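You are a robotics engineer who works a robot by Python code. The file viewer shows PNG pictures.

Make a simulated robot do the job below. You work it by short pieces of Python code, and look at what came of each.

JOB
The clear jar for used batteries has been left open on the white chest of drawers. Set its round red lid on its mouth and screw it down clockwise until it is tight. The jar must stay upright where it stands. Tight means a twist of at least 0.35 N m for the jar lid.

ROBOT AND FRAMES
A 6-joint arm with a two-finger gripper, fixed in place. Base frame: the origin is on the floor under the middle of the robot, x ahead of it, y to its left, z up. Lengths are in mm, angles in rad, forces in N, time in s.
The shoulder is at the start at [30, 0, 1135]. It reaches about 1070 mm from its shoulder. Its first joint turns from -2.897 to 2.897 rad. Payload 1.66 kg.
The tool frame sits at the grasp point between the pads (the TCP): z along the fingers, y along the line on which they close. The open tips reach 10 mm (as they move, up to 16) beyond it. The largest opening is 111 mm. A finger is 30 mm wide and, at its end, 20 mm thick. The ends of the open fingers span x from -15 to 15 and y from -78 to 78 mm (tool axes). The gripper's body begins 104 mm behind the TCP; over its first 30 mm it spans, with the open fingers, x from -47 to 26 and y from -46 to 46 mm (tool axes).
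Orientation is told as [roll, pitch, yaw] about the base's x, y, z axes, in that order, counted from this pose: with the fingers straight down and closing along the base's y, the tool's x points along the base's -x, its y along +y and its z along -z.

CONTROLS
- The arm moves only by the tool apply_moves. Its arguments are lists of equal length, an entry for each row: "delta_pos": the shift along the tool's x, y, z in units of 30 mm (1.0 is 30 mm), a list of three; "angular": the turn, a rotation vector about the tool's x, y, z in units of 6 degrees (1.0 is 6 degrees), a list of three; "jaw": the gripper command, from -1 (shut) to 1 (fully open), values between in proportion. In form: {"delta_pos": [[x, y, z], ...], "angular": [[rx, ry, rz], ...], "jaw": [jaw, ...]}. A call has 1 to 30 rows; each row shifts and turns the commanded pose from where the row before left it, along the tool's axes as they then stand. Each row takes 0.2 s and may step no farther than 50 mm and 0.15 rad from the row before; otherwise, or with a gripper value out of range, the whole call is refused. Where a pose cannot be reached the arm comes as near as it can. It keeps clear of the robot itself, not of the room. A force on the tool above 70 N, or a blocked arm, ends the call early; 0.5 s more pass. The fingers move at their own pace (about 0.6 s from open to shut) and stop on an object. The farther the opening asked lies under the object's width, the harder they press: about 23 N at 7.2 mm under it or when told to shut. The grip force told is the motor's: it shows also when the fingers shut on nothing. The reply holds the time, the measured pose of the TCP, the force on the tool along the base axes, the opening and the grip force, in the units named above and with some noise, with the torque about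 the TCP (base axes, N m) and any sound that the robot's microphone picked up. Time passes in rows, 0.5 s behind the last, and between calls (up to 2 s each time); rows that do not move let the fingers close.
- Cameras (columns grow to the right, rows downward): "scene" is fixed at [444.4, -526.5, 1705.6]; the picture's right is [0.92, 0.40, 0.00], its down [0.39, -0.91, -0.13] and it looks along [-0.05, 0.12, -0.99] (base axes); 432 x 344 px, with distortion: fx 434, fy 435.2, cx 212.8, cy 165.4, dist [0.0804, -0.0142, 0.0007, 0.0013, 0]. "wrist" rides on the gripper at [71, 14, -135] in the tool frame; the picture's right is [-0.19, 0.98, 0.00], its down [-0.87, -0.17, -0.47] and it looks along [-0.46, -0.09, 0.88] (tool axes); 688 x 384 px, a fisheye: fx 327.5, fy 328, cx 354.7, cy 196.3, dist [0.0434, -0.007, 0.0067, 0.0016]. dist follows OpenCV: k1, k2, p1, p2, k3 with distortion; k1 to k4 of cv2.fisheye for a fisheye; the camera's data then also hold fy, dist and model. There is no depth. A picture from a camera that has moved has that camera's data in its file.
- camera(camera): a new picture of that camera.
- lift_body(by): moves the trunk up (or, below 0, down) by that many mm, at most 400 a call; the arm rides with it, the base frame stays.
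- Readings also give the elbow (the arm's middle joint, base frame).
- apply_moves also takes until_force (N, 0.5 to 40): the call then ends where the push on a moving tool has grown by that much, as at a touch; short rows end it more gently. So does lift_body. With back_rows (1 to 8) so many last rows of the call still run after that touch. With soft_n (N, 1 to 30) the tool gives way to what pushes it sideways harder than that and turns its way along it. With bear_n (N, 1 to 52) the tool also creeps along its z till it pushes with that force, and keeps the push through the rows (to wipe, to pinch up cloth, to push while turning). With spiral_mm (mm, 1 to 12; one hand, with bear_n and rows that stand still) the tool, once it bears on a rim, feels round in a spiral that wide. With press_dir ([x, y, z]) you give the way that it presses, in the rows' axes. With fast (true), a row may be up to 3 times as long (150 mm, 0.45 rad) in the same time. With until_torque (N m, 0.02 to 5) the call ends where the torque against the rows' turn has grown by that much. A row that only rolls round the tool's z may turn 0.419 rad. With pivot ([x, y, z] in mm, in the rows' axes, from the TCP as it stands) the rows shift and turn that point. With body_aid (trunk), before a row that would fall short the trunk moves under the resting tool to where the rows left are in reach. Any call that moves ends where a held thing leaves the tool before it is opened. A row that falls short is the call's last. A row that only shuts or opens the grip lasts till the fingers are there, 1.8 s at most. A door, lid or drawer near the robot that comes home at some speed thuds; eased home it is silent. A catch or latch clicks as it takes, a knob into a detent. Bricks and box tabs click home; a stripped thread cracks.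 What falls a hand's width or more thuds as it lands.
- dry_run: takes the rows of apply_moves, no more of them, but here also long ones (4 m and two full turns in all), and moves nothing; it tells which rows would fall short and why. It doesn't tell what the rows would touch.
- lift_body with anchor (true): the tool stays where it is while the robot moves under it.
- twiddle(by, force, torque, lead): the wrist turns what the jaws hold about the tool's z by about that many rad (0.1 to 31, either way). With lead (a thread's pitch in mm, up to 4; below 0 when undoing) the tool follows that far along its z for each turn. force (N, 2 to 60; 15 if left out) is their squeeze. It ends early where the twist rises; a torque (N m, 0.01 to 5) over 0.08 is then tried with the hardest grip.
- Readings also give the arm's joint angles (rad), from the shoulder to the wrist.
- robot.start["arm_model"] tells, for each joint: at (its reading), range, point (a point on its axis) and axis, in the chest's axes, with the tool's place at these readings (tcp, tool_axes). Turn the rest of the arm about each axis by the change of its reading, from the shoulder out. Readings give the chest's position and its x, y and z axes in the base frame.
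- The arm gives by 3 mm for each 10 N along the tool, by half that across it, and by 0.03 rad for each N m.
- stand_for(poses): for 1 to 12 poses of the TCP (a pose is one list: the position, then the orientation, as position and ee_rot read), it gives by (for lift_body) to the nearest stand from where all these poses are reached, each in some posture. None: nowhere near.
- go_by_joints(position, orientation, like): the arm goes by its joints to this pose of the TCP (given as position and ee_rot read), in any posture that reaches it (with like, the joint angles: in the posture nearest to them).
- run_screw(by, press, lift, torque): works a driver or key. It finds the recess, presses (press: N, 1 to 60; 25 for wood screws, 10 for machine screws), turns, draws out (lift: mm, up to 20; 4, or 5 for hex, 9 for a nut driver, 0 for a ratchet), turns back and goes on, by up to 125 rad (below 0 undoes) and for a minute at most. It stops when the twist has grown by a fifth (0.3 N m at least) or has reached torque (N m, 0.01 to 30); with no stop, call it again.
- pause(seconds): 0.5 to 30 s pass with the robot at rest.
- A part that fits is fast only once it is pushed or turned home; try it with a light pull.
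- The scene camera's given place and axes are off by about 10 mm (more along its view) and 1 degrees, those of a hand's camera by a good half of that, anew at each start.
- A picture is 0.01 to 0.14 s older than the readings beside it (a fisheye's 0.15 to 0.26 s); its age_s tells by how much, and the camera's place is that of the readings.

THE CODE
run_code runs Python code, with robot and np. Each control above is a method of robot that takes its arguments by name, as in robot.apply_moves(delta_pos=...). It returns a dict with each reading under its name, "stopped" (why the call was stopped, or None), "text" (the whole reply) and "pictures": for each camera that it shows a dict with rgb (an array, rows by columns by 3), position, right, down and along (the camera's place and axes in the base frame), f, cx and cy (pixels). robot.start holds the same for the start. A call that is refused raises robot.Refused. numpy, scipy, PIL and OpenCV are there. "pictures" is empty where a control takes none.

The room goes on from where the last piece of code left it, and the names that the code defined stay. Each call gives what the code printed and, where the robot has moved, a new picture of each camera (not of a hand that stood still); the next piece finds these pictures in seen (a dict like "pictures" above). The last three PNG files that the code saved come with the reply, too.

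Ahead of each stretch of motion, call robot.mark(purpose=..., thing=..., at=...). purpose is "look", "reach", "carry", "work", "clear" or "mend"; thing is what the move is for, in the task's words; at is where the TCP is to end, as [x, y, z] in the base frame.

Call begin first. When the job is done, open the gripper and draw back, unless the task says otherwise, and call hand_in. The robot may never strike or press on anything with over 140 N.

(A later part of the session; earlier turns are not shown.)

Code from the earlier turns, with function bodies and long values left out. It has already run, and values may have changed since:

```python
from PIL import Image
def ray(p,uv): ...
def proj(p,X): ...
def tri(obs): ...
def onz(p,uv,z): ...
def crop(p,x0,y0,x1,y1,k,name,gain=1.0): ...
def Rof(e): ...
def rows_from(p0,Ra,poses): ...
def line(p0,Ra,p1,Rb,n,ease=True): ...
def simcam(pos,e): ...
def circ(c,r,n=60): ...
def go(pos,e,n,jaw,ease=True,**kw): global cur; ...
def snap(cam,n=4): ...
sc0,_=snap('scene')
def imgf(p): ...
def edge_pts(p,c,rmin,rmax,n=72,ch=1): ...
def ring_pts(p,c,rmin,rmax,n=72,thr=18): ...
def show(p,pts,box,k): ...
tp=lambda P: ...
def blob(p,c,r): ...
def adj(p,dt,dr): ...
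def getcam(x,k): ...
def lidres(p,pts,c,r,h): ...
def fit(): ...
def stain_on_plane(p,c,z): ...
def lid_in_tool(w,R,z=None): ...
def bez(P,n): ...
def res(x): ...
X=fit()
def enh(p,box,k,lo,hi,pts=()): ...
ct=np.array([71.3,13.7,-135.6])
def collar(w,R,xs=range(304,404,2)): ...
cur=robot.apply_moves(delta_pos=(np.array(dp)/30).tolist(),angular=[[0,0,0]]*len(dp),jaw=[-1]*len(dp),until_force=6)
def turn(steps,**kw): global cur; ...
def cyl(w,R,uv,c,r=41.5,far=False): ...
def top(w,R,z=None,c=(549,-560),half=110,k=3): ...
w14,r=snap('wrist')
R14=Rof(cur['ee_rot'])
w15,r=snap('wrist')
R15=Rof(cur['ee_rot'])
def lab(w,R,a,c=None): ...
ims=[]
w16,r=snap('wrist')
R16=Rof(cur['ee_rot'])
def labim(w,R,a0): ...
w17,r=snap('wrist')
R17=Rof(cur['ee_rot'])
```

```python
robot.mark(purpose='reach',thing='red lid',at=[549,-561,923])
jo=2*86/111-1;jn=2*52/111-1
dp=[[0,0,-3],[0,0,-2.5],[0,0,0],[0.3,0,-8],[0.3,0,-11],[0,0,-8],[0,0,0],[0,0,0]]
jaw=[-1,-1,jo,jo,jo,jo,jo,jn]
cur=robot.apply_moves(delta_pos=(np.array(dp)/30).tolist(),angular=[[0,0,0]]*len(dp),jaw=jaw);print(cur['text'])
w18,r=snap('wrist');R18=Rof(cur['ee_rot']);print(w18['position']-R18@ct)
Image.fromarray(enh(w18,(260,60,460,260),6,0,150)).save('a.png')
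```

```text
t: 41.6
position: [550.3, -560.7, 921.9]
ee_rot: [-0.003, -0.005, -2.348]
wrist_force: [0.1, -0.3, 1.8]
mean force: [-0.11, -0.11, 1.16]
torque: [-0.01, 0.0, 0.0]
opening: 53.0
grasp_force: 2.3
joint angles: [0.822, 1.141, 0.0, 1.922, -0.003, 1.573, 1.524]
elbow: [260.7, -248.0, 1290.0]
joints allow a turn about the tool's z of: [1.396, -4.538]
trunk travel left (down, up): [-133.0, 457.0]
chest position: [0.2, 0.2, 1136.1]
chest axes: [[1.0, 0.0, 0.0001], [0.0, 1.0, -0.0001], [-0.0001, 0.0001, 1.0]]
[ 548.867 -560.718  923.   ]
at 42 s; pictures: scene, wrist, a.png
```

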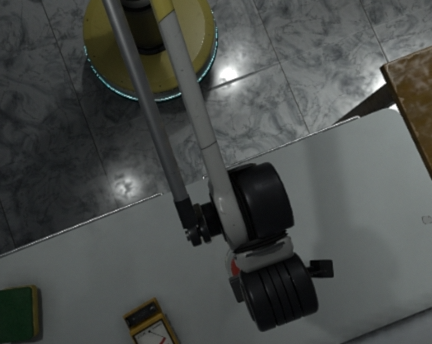

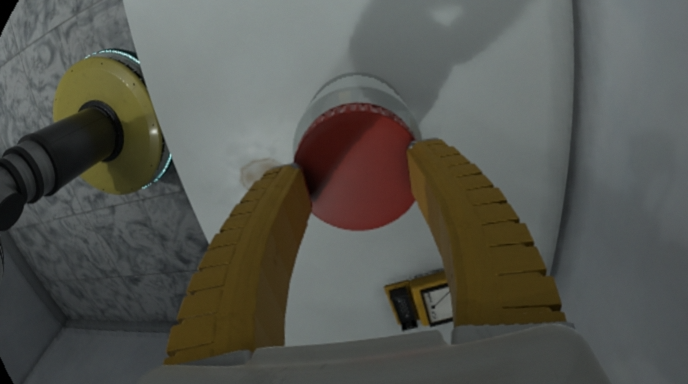

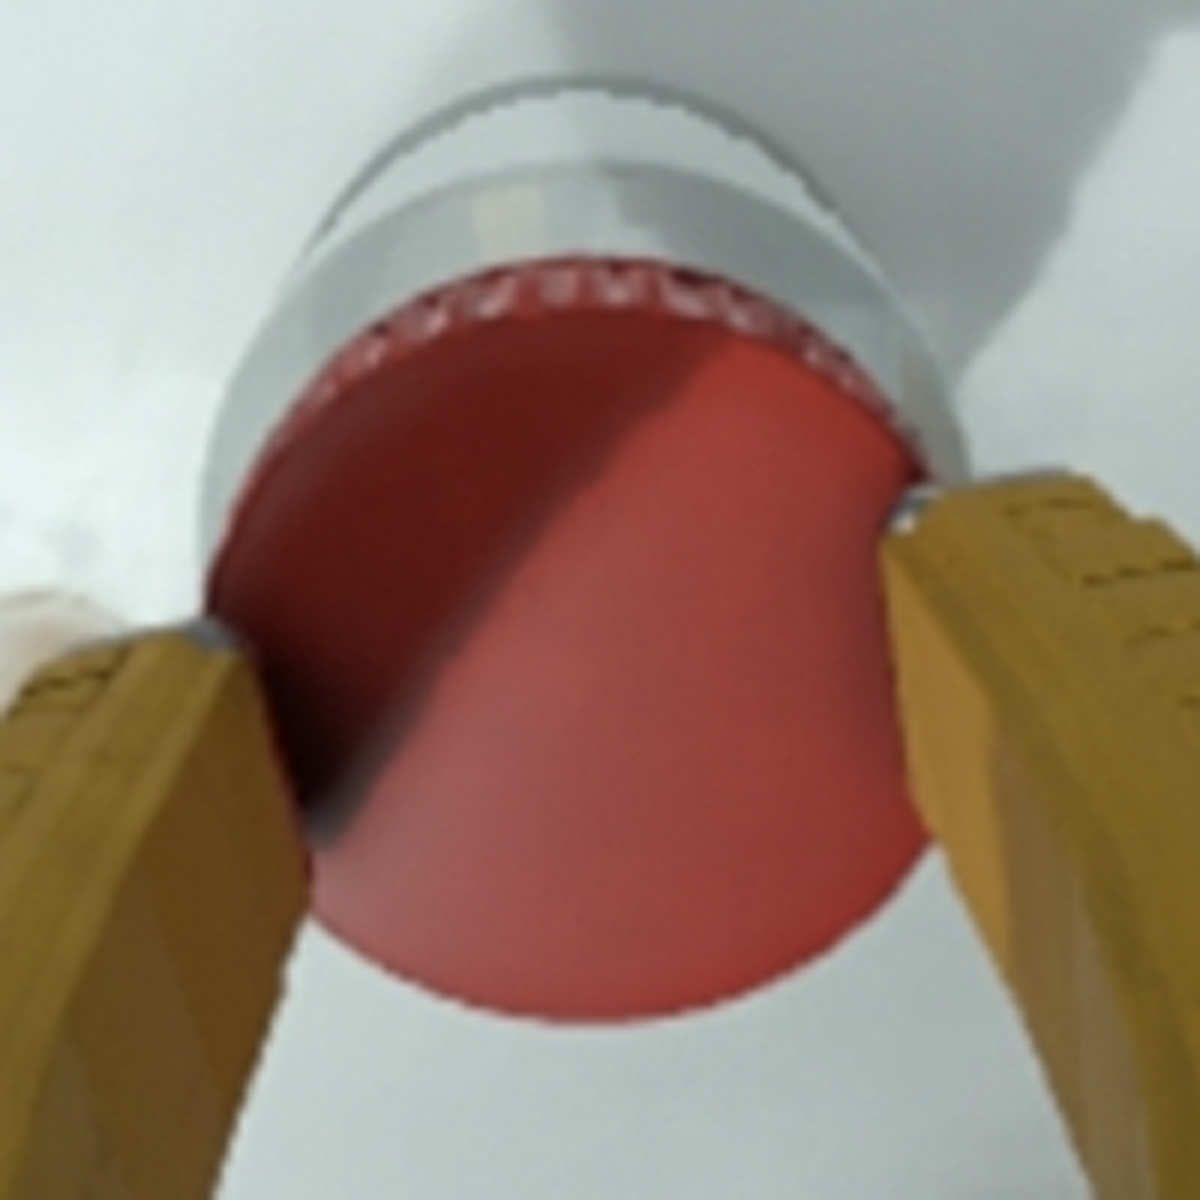

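```python
lt=lid_in_tool(w18,R18)[0];print(lt,lid_in_tool(w16,R16)[0])
def turn2(steps,dp=None,**kw):
    global cur
    n=len(steps);d=np.zeros((n,3))
    if dp is not None: d[0]=np.array(dp)/30
    cur=robot.apply_moves(delta_pos=d.tolist(),angular=[[0,0,float(a/np.radians(6))] for a in steps],jaw=[jn]*n,**kw);print(cur['text']);return cur
robot.mark(purpose='work',thing='red lid',at=[549,-561,914])
turn2([0]*6,bear_n=15)
if cur['position'][2]>909 and cur['wrist_force'][2]>12 and cur['opening']<58:
    turn2([0]*7,bear_n=42)
w19,r=snap('wrist');R19=Rof(cur['ee_rot']);print(w19['position']-R19@ct)
Image.fromarray(enh(w19,(260,60,460,260),6,0,150)).save('a.png')
```

```text
[ 1.637 -0.012 29.444] [ 3.348 -0.41   5.467]
t: 43.0
position: [548.6, -559.7, 921.7]
ee_rot: [0.0, -0.005, -2.348]
wrist_force: [1.7, -1.7, 14.6]
mean force: [1.36, -0.93, 12.32]
torque: [-0.08, -0.07, 0.0]
opening: 53.7
grasp_force: 4.3
joint angles: [0.822, 1.14, 0.0, 1.927, -0.003, 1.569, 1.524]
elbow: [261.5, -250.6, 1292.9]
joints allow a turn about the tool's z of: [1.396, -4.538]
trunk travel left (down, up): [-133.0, 457.0]
chest position: [-1.3, 1.2, 1135.6]
chest axes: [[1.0, 0.0, 0.0007], [0.0, 1.0, -0.0007], [-0.0007, 0.0007, 1.0]]
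t: 44.6
position: [547.3, -559.5, 919.9]
ee_rot: [0.008, -0.002, -2.347]
wrist_force: [1.7, -2.5, 41.0]
mean force: [1.26, -2.45, 35.22]
torque: [-0.21, -0.14, 0.04]
opening: 55.9
grasp_force: 11.8
joint angles: [0.822, 1.145, 0.0, 1.934, -0.002, 1.566, 1.524]
elbow: [261.0, -247.6, 1291.1]
joints allow a turn about the tool's z of: [1.396, -4.538]
trunk travel left (down, up): [-133.0, 457.0]
chest position: [-2.4, 1.5, 1133.9]
chest axes: [[1.0, 0.0, 0.0021], [0.0, 1.0, -0.0021], [-0.0021, 0.0021, 1.0]]
[ 547.357 -559.534  920.638]
at 45 s; pictures: scene, wrist, a.png
```

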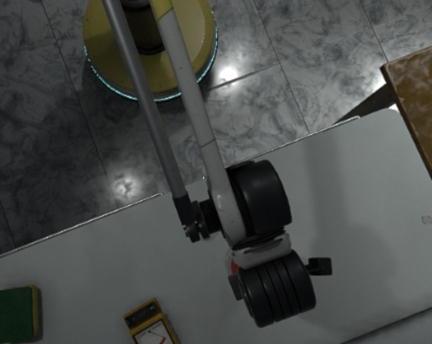

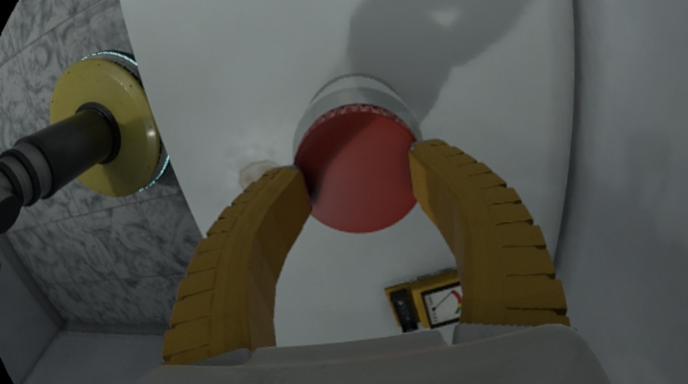

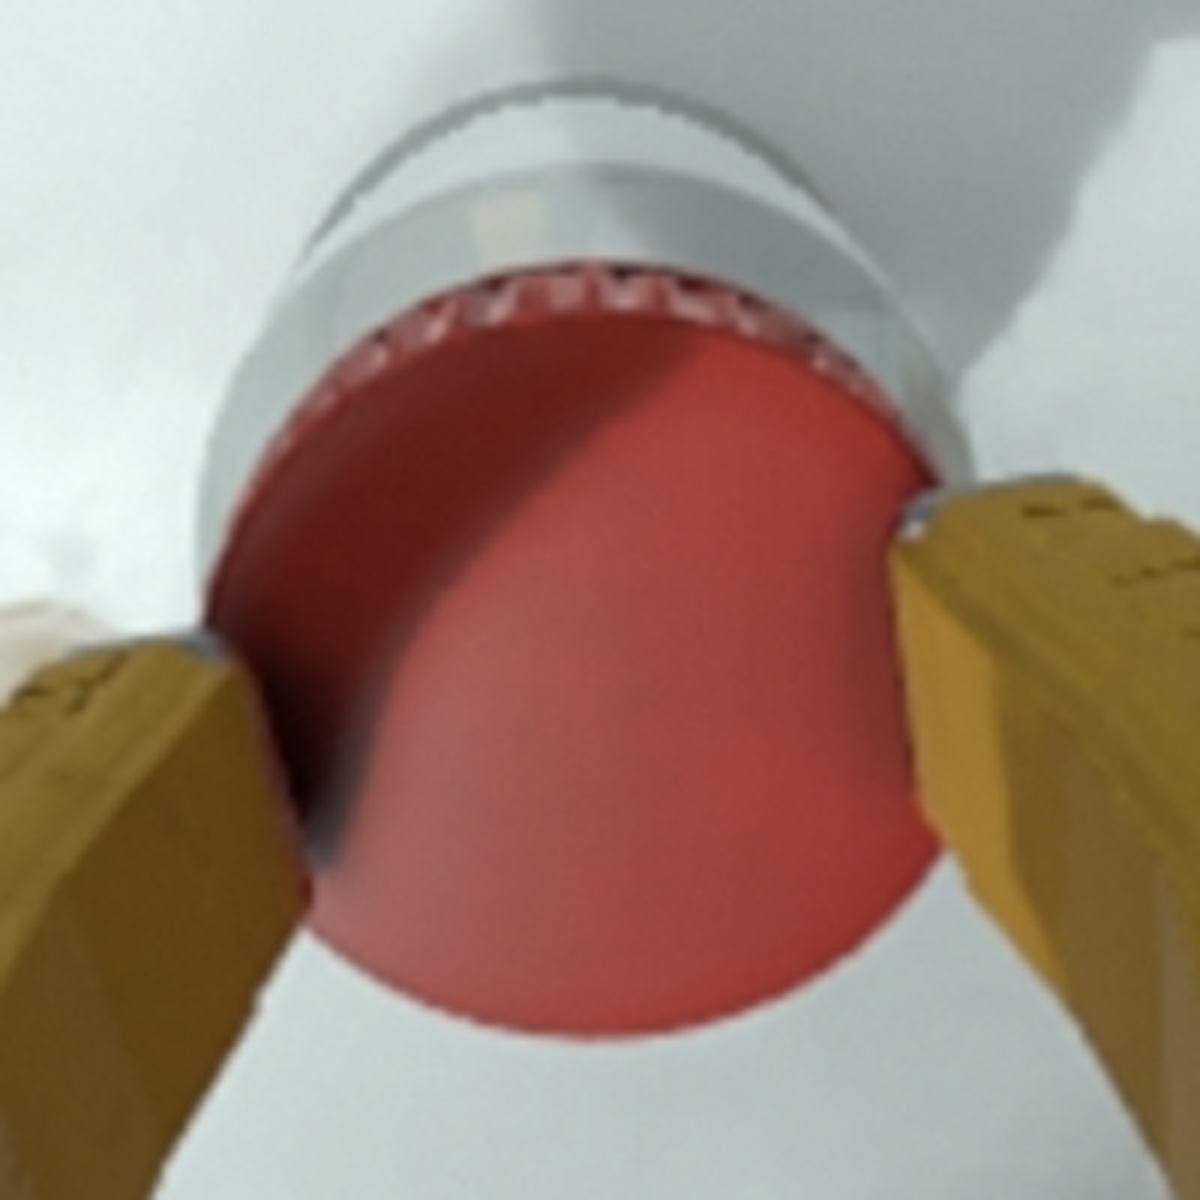

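```python
robot.mark(purpose='work',thing='red lid',at=[547.5,-560,920])
turn2([0.03]*6,bear_n=44,until_torque=0.55)
w20,r=snap('wrist');R20=Rof(cur['ee_rot']);print(w20['position']-R20@ct)
Image.fromarray(enh(w20,(260,60,460,260),6,0,150)).save('a.png')
def labim(w,R,a0): return enh(w,(385,90,435,155),14,50,130,[(lab(w,R,a0+a),col) for a,col in((10,(255,0,0)),(0,(0,255,0)),(-10,(0,0,255)),(-20,(255,255,0)))])
Image.fromarray(np.hstack([labim(w19,R19,-25),labim(w20,R20,-25)])).save('b.png')
```

```text
t: 47.2
position: [548.5, -559.9, 919.0]
ee_rot: [0.008, 0.001, -2.51]
wrist_force: [0.5, -1.4, 44.9]
torque: [-0.16, -0.07, 0.42]
opening: 56.6
grasp_force: 13.7
joint angles: [0.822, 1.147, 0.0, 1.934, -0.002, 1.567, 1.686]
elbow: [260.6, -249.8, 1286.6]
joints allow a turn about the tool's z of: [1.222, -4.712]
trunk travel left (down, up): [-133.0, 457.0]
chest position: [-2.7, 1.9, 1133.9]
chest axes: [[1.0, -0.0001, 0.0024], [0.0001, 1.0, -0.0024], [-0.0024, 0.0024, 1.0]]
[ 547.316 -559.436  919.024]
at 47 s; pictures: scene, wrist, a.png, b.png
```

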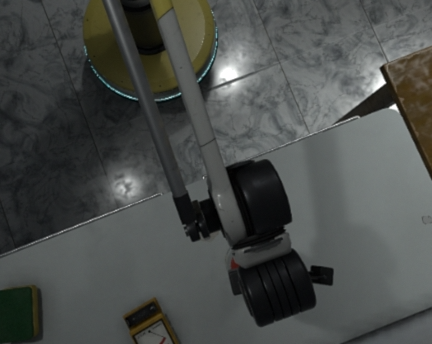

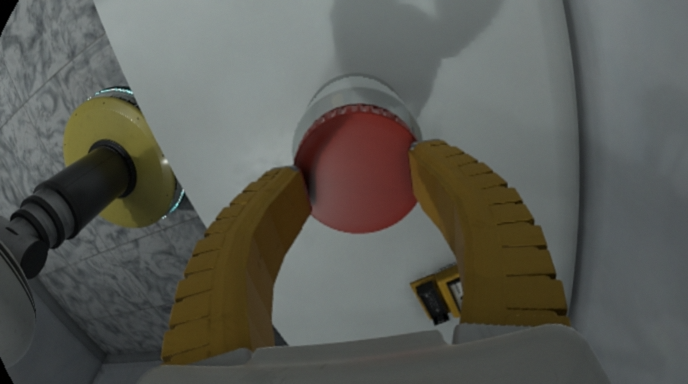

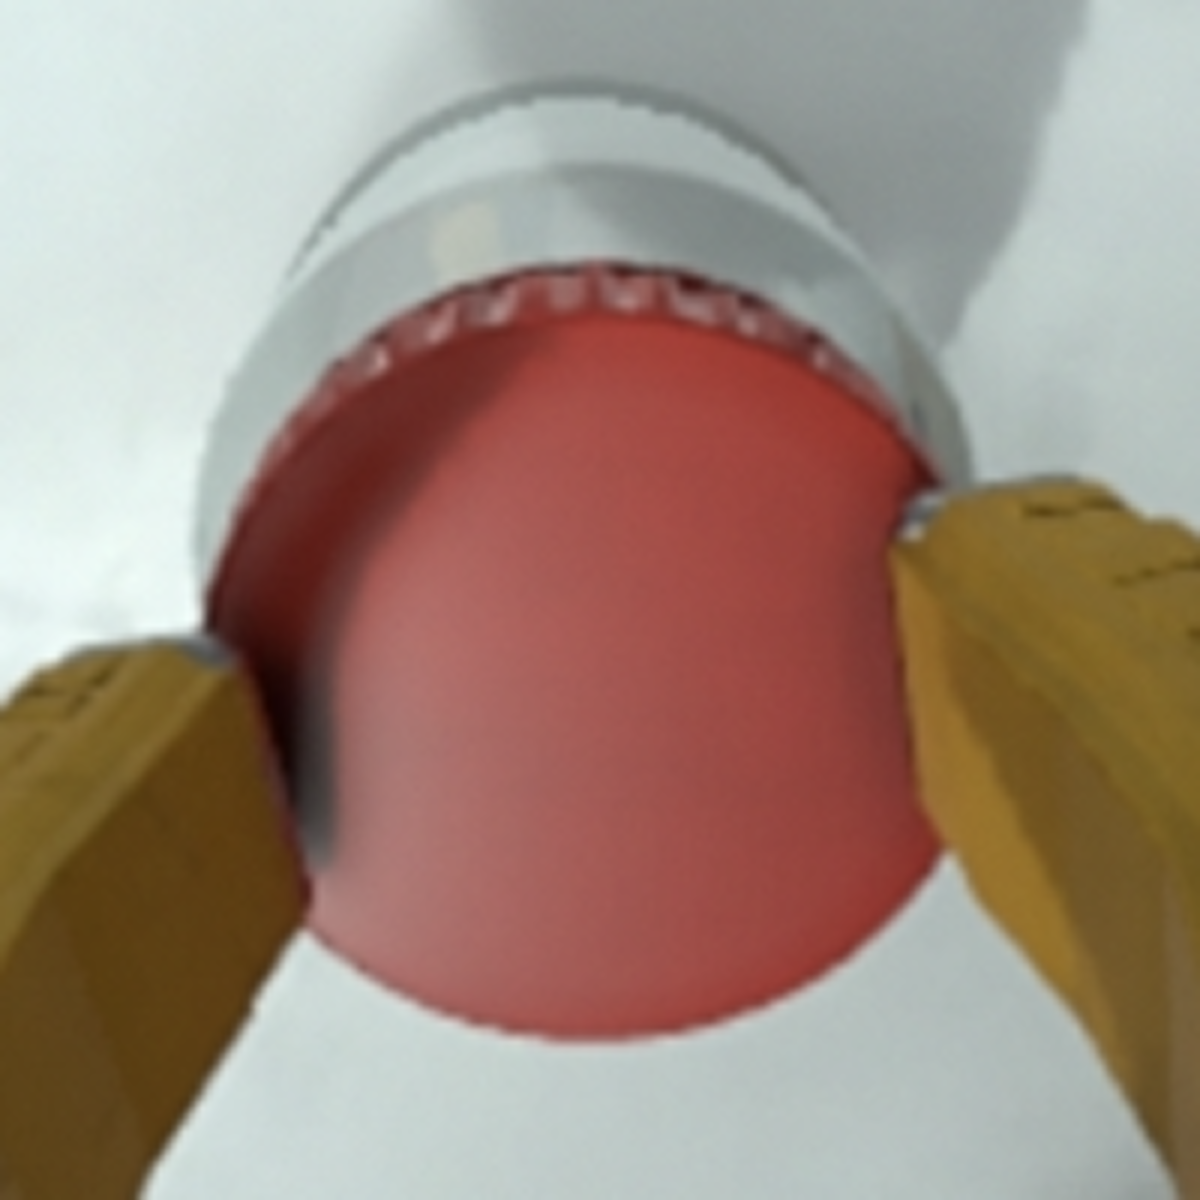

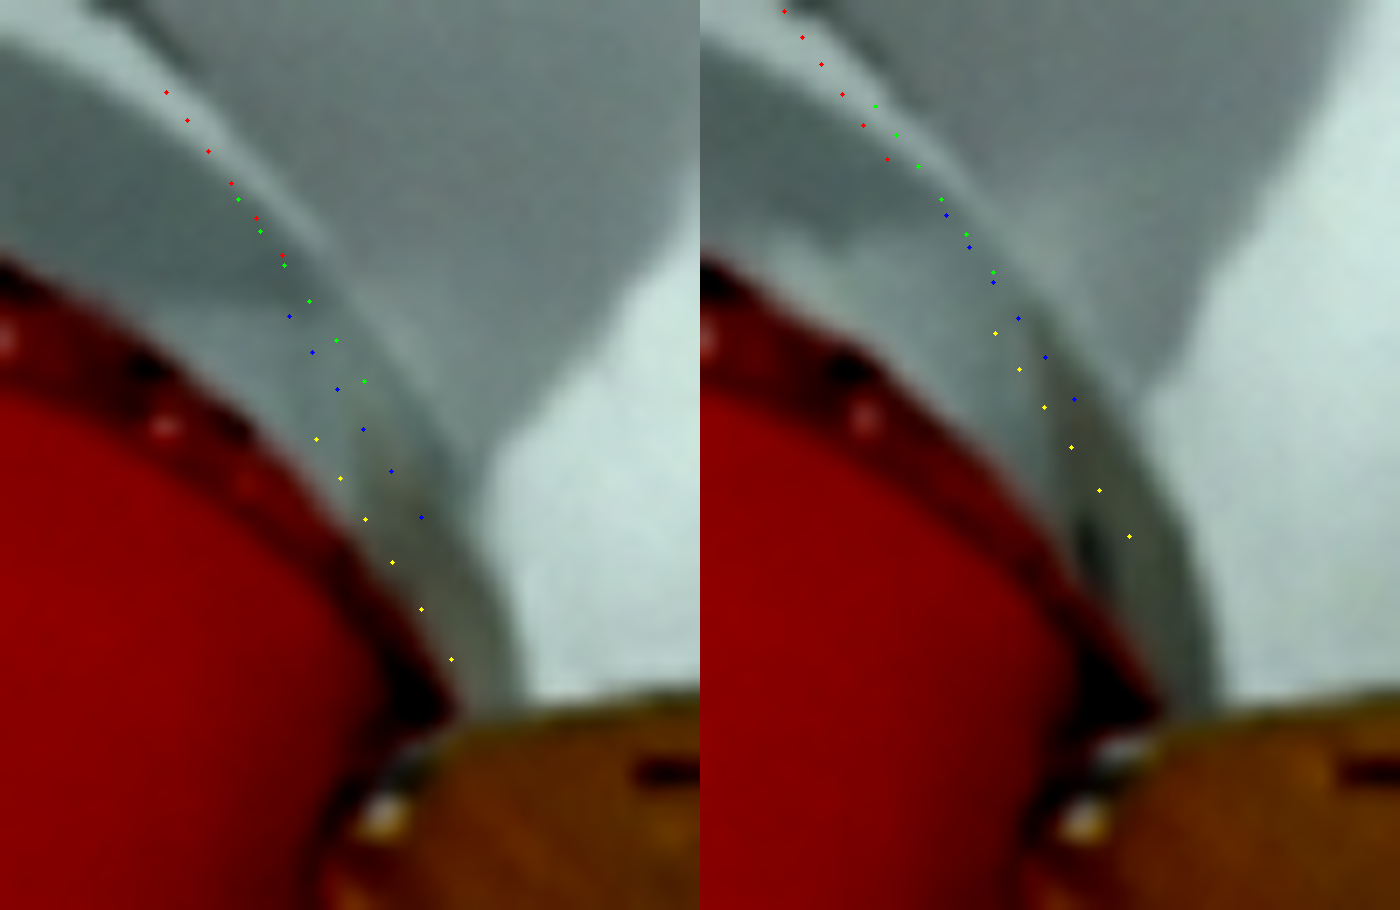

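```python
robot.mark(purpose='work',thing='red lid',at=[547.5,-560,919])
turn2([0.03]*3,bear_n=45)
w21,r=snap('wrist');R21=Rof(cur['ee_rot'])
Image.fromarray(enh(w21,(260,60,460,260),6,0,150)).save('a.png')
Image.fromarray(np.hstack([labim(w20,R20,-25),labim(w21,R21,-25)])).save('b.png')
```

```text
t: 48.3
position: [548.3, -559.4, 918.9]
ee_rot: [0.012, -0.001, -2.605]
wrist_force: [-0.7, -2.4, 45.8]
torque: [-0.15, -0.09, 0.35]
opening: 56.6
grasp_force: 13.0
joint angles: [0.822, 1.141, 0.0, 1.941, -0.003, 1.562, 1.784]
elbow: [260.4, -250.7, 1290.6]
joints allow a turn about the tool's z of: [1.222, -4.712]
trunk travel left (down, up): [-133.0, 457.0]
chest position: [-2.6, 1.8, 1133.9]
chest axes: [[1.0, 0.0, 0.0024], [0.0, 1.0, -0.0024], [-0.0024, 0.0024, 1.0]]
at 48 s; pictures: scene, wrist, a.png, b.png
```

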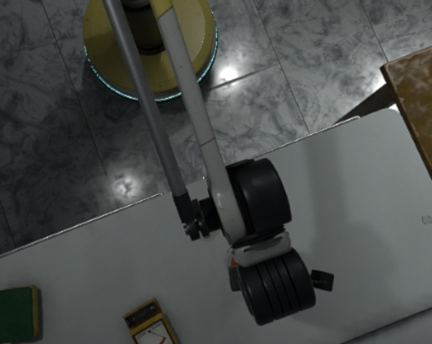

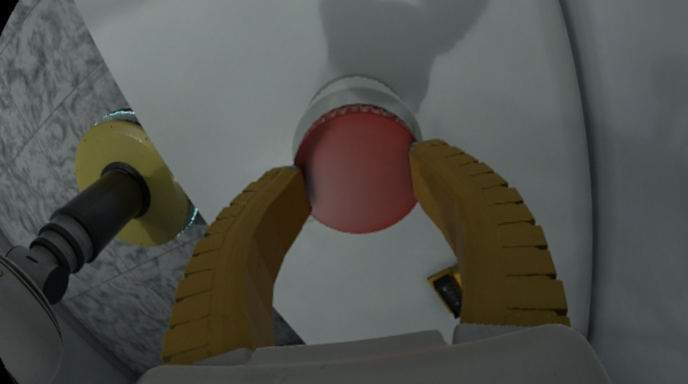

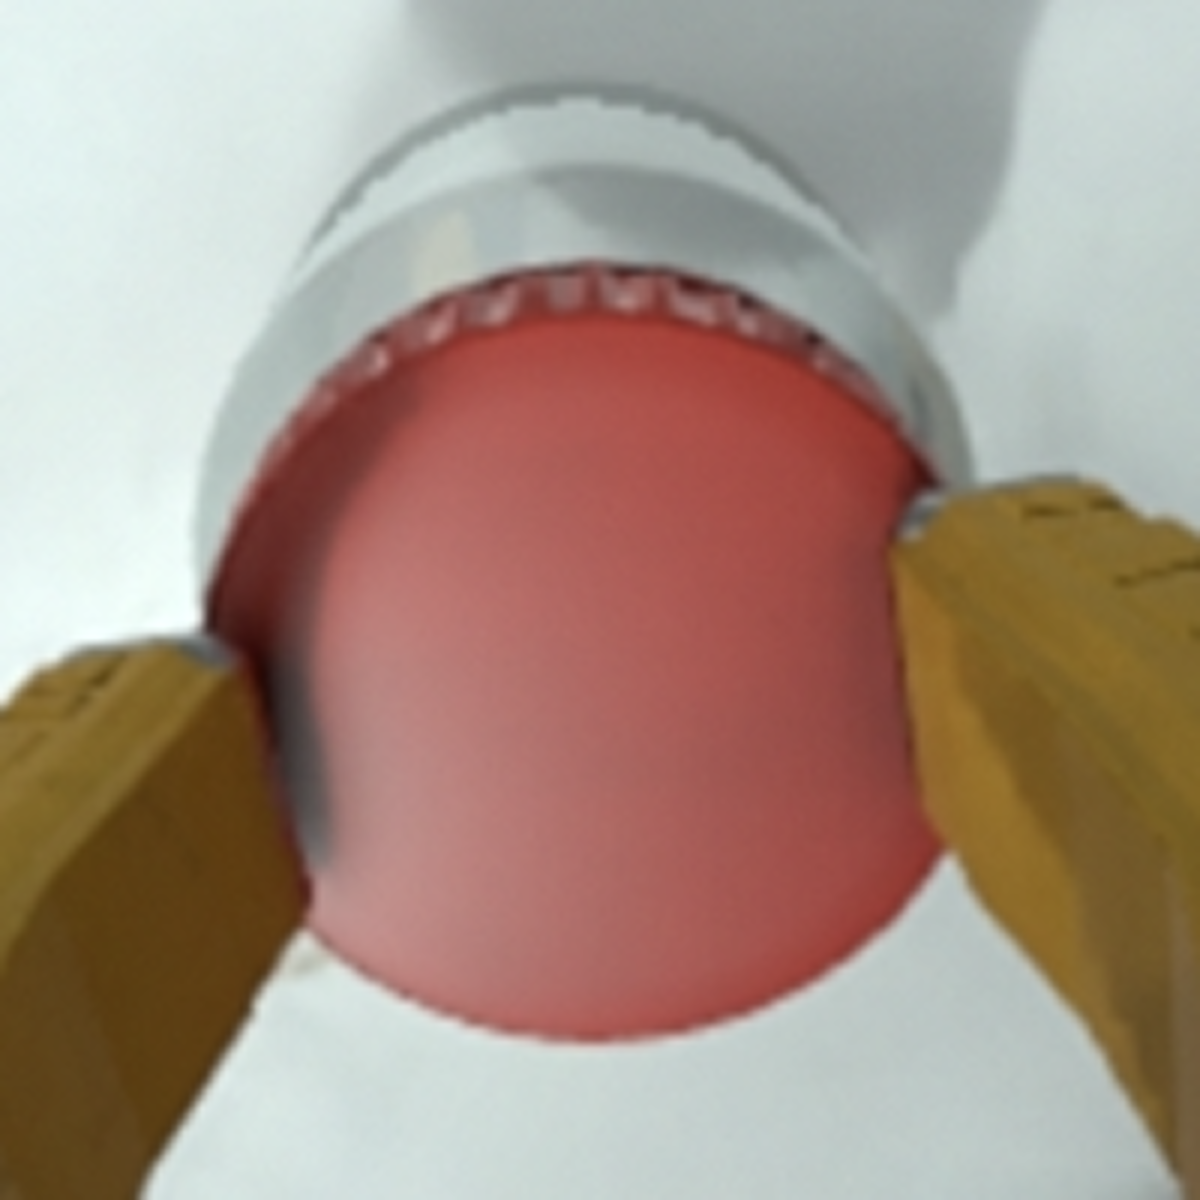

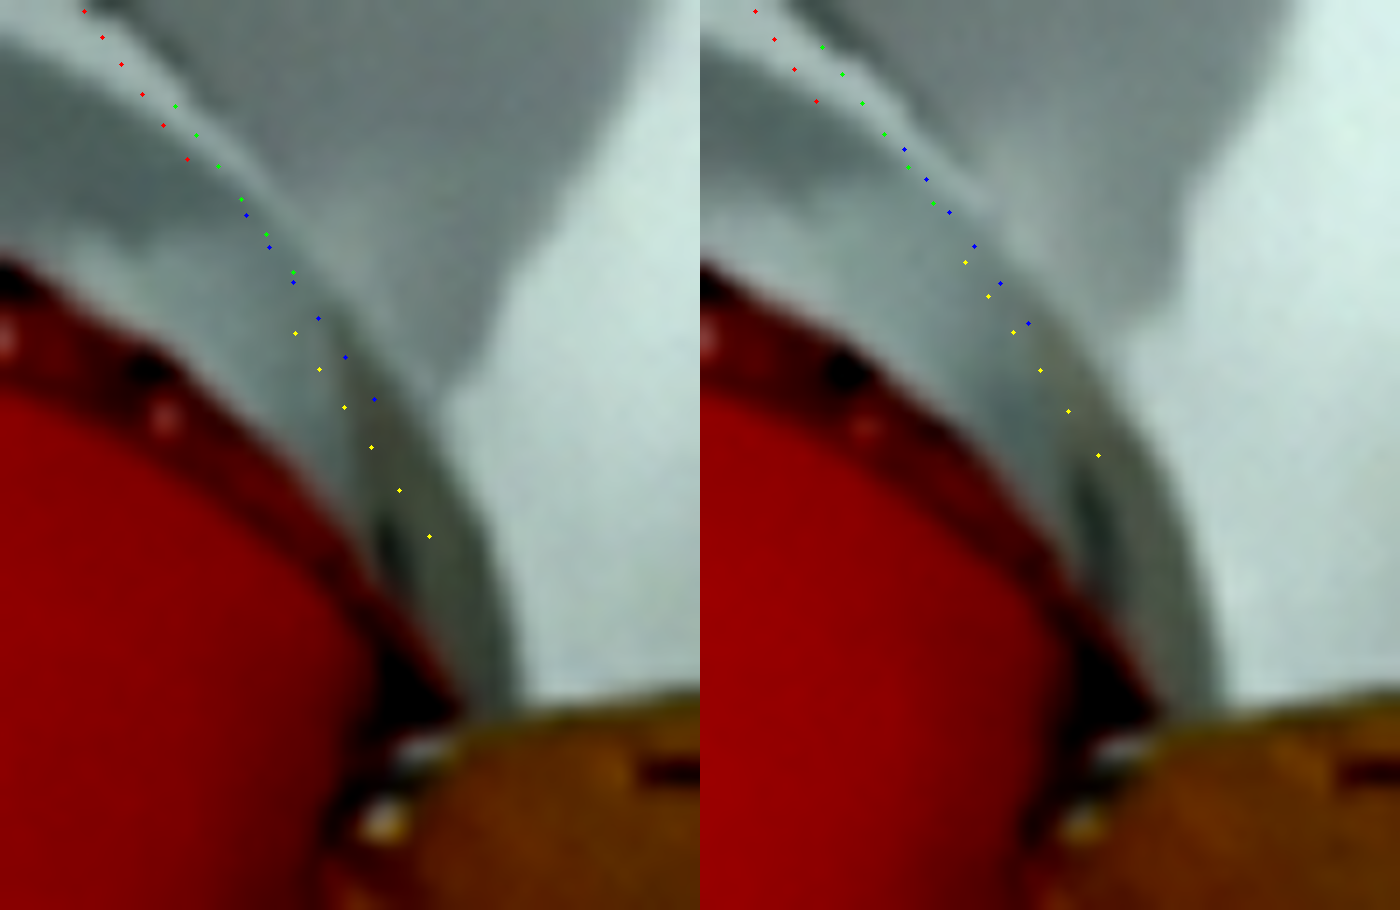

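```python
robot.mark(purpose='work',thing='red lid',at=[548,-560,918])
turn2([0,0.003,0.003],bear_n=49)
for i in range(2):
    r=robot.pause(seconds=0.5);print(r['torque'],r['wrist_force'],r['ee_rot'],r.get('sound'))
```

```text
t: 49.4
position: [548.8, -559.0, 918.9]
ee_rot: [0.014, 0.003, -2.618]
wrist_force: [0.8, -1.1, 47.3]
torque: [-0.19, -0.06, 0.14]
opening: 58.6
grasp_force: 13.8
joint angles: [0.822, 1.141, 0.0, 1.943, -0.002, 1.562, 1.796]
elbow: [262.5, -251.2, 1291.2]
joints allow a turn about the tool's z of: [1.222, -4.712]
trunk travel left (down, up): [-133.0, 457.0]
chest position: [-2.7, 1.9, 1133.9]
chest axes: [[1.0, 0.0, 0.0025], [0.0, 1.0, -0.0025], [-0.0025, 0.0025, 1.0]]
[-0.19, -0.09, 0.0] [2.0, -0.8, 50.1] [0.006, 0.003, -2.619] None
[-0.21, -0.11, 0.0] [2.2, -2.0, 46.5] [0.008, 0.0, -2.62] None
at 50 s; pictures: scene, wrist
```

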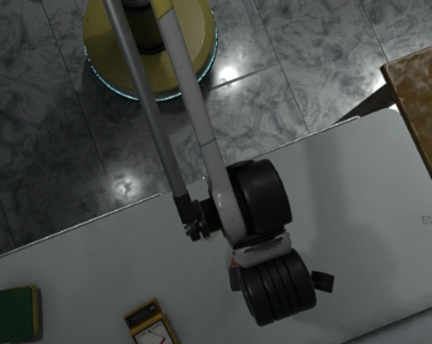

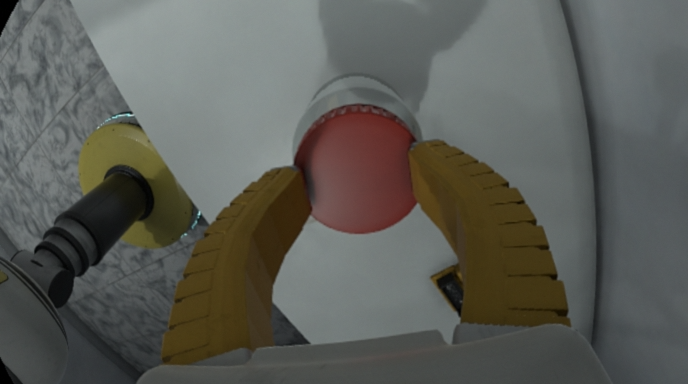

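```python
w22,r=snap('wrist');R22=Rof(cur['ee_rot'])
robot.mark(purpose='work',thing='red lid',at=[548,-560,919])
turn2([0,0,0,0.015,0.02,0.02],bear_n=42)
w23,r=snap('wrist');R23=Rof(cur['ee_rot'])
Image.fromarray(np.vstack([enh(w,(290,90,430,140),9,0,150) for w in (w21,w22,w23)])).save('a.png')
Image.fromarray(np.hstack([labim(w21,R21,-25),labim(w22,R22,-25),labim(w23,R23,-25)])).save('b.png')
```

```text
t: 51.9
position: [547.4, -558.9, 919.1]
ee_rot: [0.008, 0.002, -2.658]
wrist_force: [0.1, -1.3, 41.3]
torque: [-0.11, 0.02, 0.46]
opening: 55.6
grasp_force: 11.7
joint angles: [0.824, 1.143, 0.0, 1.936, 0.0, 1.567, 1.836]
elbow: [262.3, -248.8, 1289.2]
joints allow a turn about the tool's z of: [1.047, -4.712]
trunk travel left (down, up): [-133.0, 457.0]
chest position: [-2.4, 1.6, 1133.8]
chest axes: [[1.0, 0.0, 0.0022], [0.0, 1.0, -0.0022], [-0.0022, 0.0022, 1.0]]
at 52 s; pictures: scene, wrist, a.png
```

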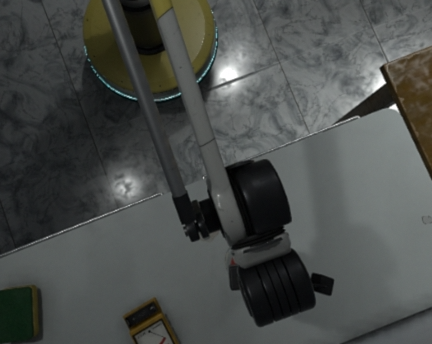

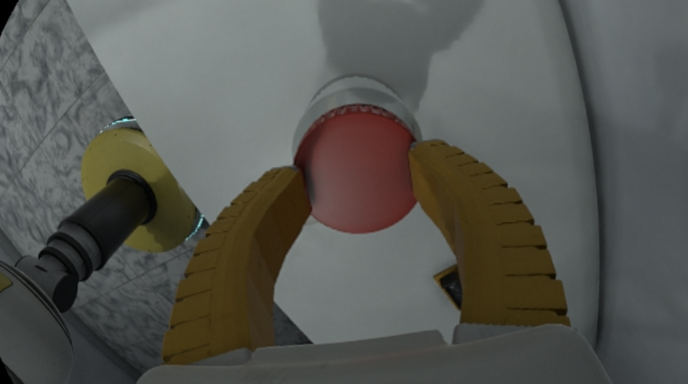

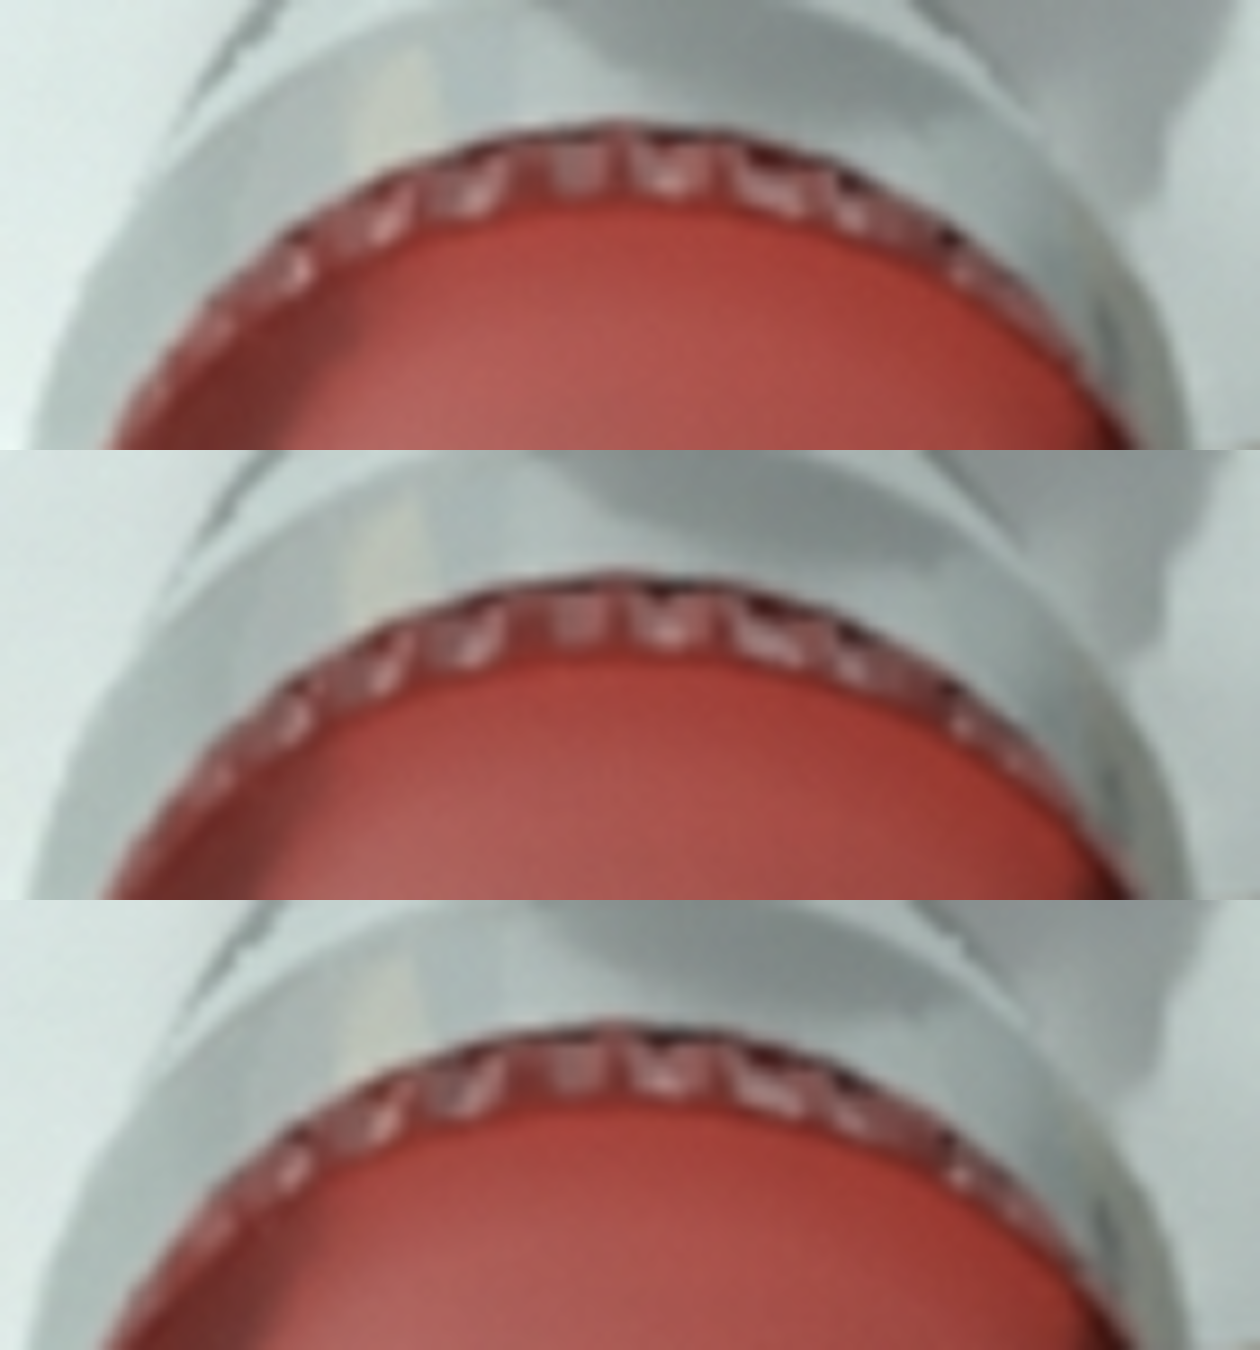

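```python
robot.mark(purpose='clear',thing='red lid',at=[560,-450,1030])
p0=np.array(cur['position'])-[0,0,12.5];Ra=Rof([0,0,cur['ee_rot'][2]])
pts=[p0+[0,0,h] for h in(4,9,15,25)]
P=np.array([pts[-1],pts[-1]+[0,0,55],[556,-500,1020],[560,-450,1030]])
for t in(0.11,0.26,0.44,0.62,0.79,0.92,1.0):
    pts.append((1-t)**3*P[0]+3*(1-t)**2*t*P[1]+3*(1-t)*t*t*P[2]+t**3*P[3])
pts.append(pts[-1])
dp,an=rows_from(p0,Ra,[(q,Ra) for q in pts])
cur=robot.apply_moves(delta_pos=dp,angular=an,jaw=[jn]*5+[0.4,0.8]+[1]*5);print(cur['text'])
w24,r=snap('wrist');R24=Rof(cur['ee_rot']);sc1,_=snap('scene')
p=adj(w24,R24@X[0:3],R24@X[3:6]);u=proj(p,X[17:20]-[0,0,30])[0].astype(int);print(u)
x0=max(u[0]-80,0);y0=max(u[1]-75,0)
Image.fromarray(enh(w24,(x0,y0,x0+160,y0+150),7,0,150,[(proj(p,circ([X[17],X[18],X[14]-X[16]],42,30)),(255,255,0))])).save('a.png')
Image.fromarray(np.hstack([enh(sc0,(0,130,432,344),2,0,170),enh(sc1,(0,130,432,344),2,0,170)])).save('b.png')
```

```text
t: 54.5
position: [565.6, -450.5, 1025.9]
ee_rot: [0.001, 0.0, -2.679]
wrist_force: [1.1, -0.3, 0.8]
torque: [0.0, -0.05, 0.0]
opening: 110.7
grasp_force: 0.1
joint angles: [0.7, 0.82, 0.0, 1.909, 0.0, 1.571, 1.979]
elbow: [238.3, -177.5, 1391.3]
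joints allow a turn about the tool's z of: [0.873, -4.887]
trunk travel left (down, up): [-133.0, 457.0]
chest position: [0.7, 0.2, 1134.4]
chest axes: [[1.0, 0.0, -0.0001], [0.0, 1.0, 0.0002], [0.0001, -0.0002, 1.0]]
[453 155]
at 54 s; pictures: scene, wrist, a.png, b.png
```

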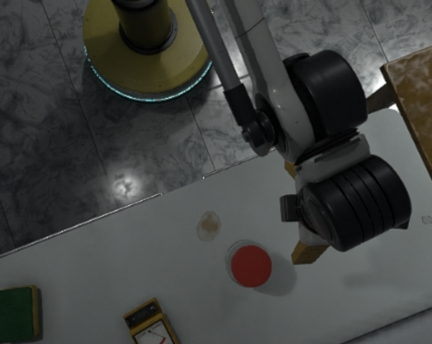

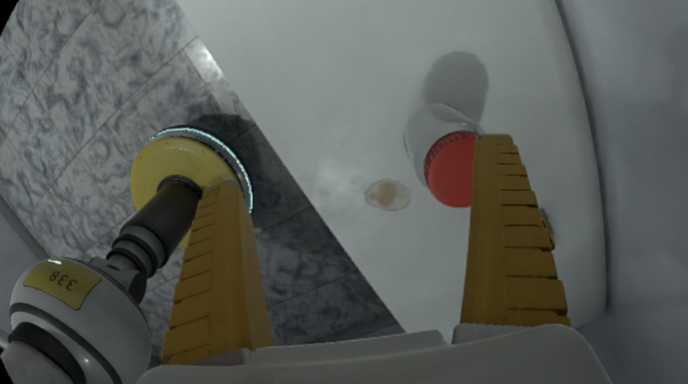

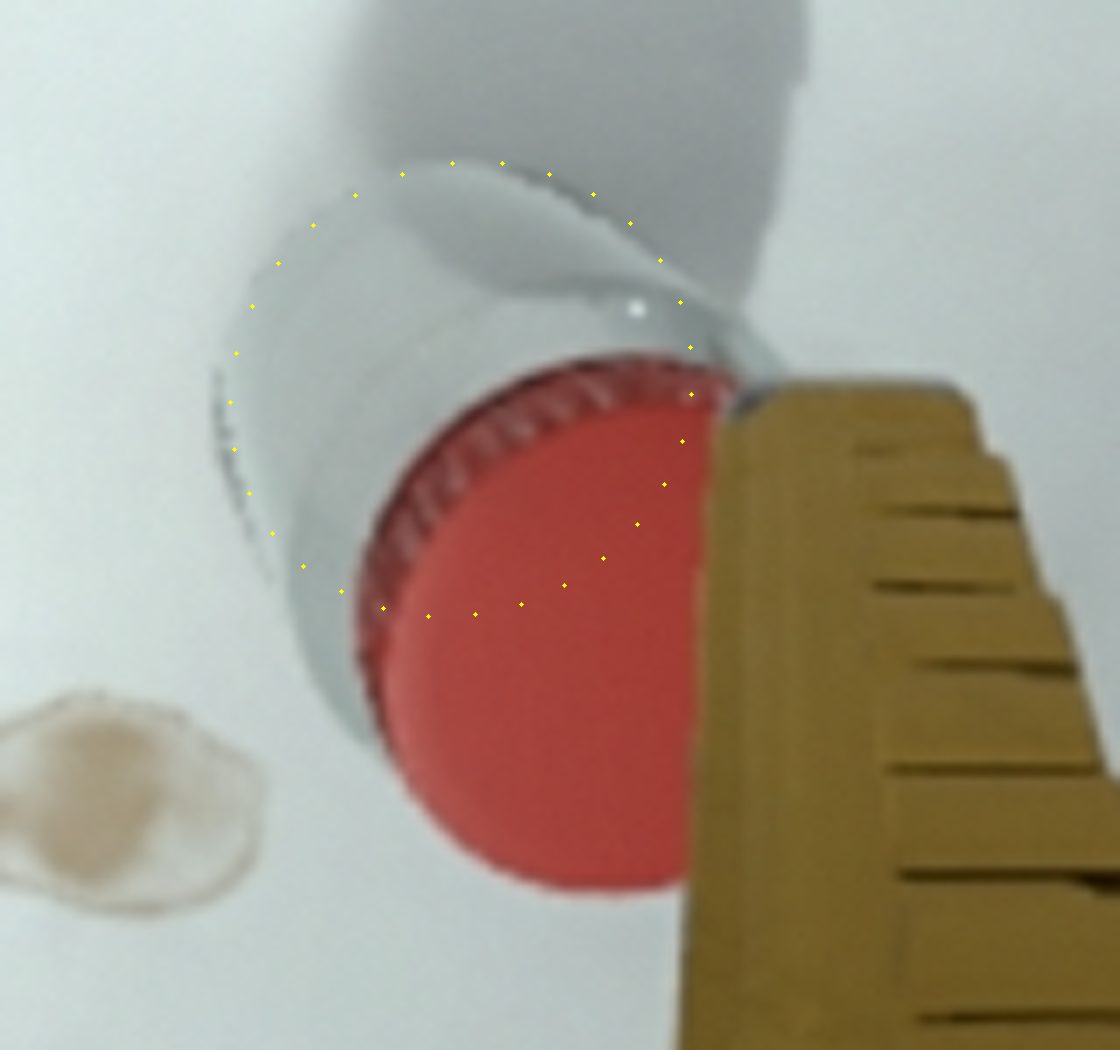

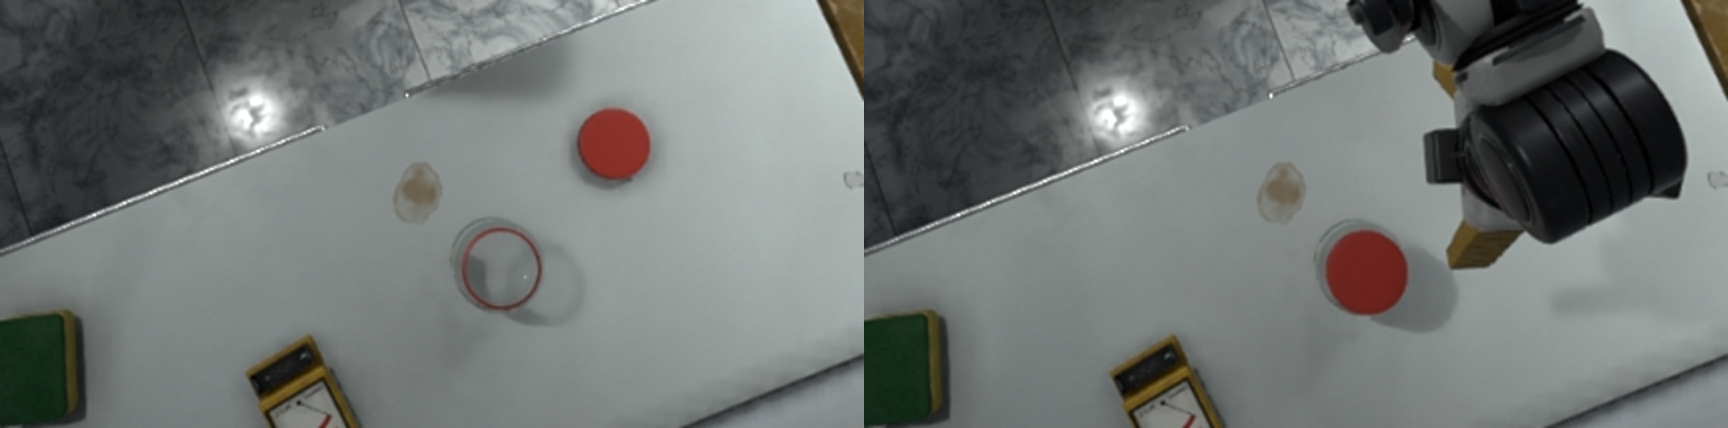

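Request:
hand_in()

```text
Handed in.
```

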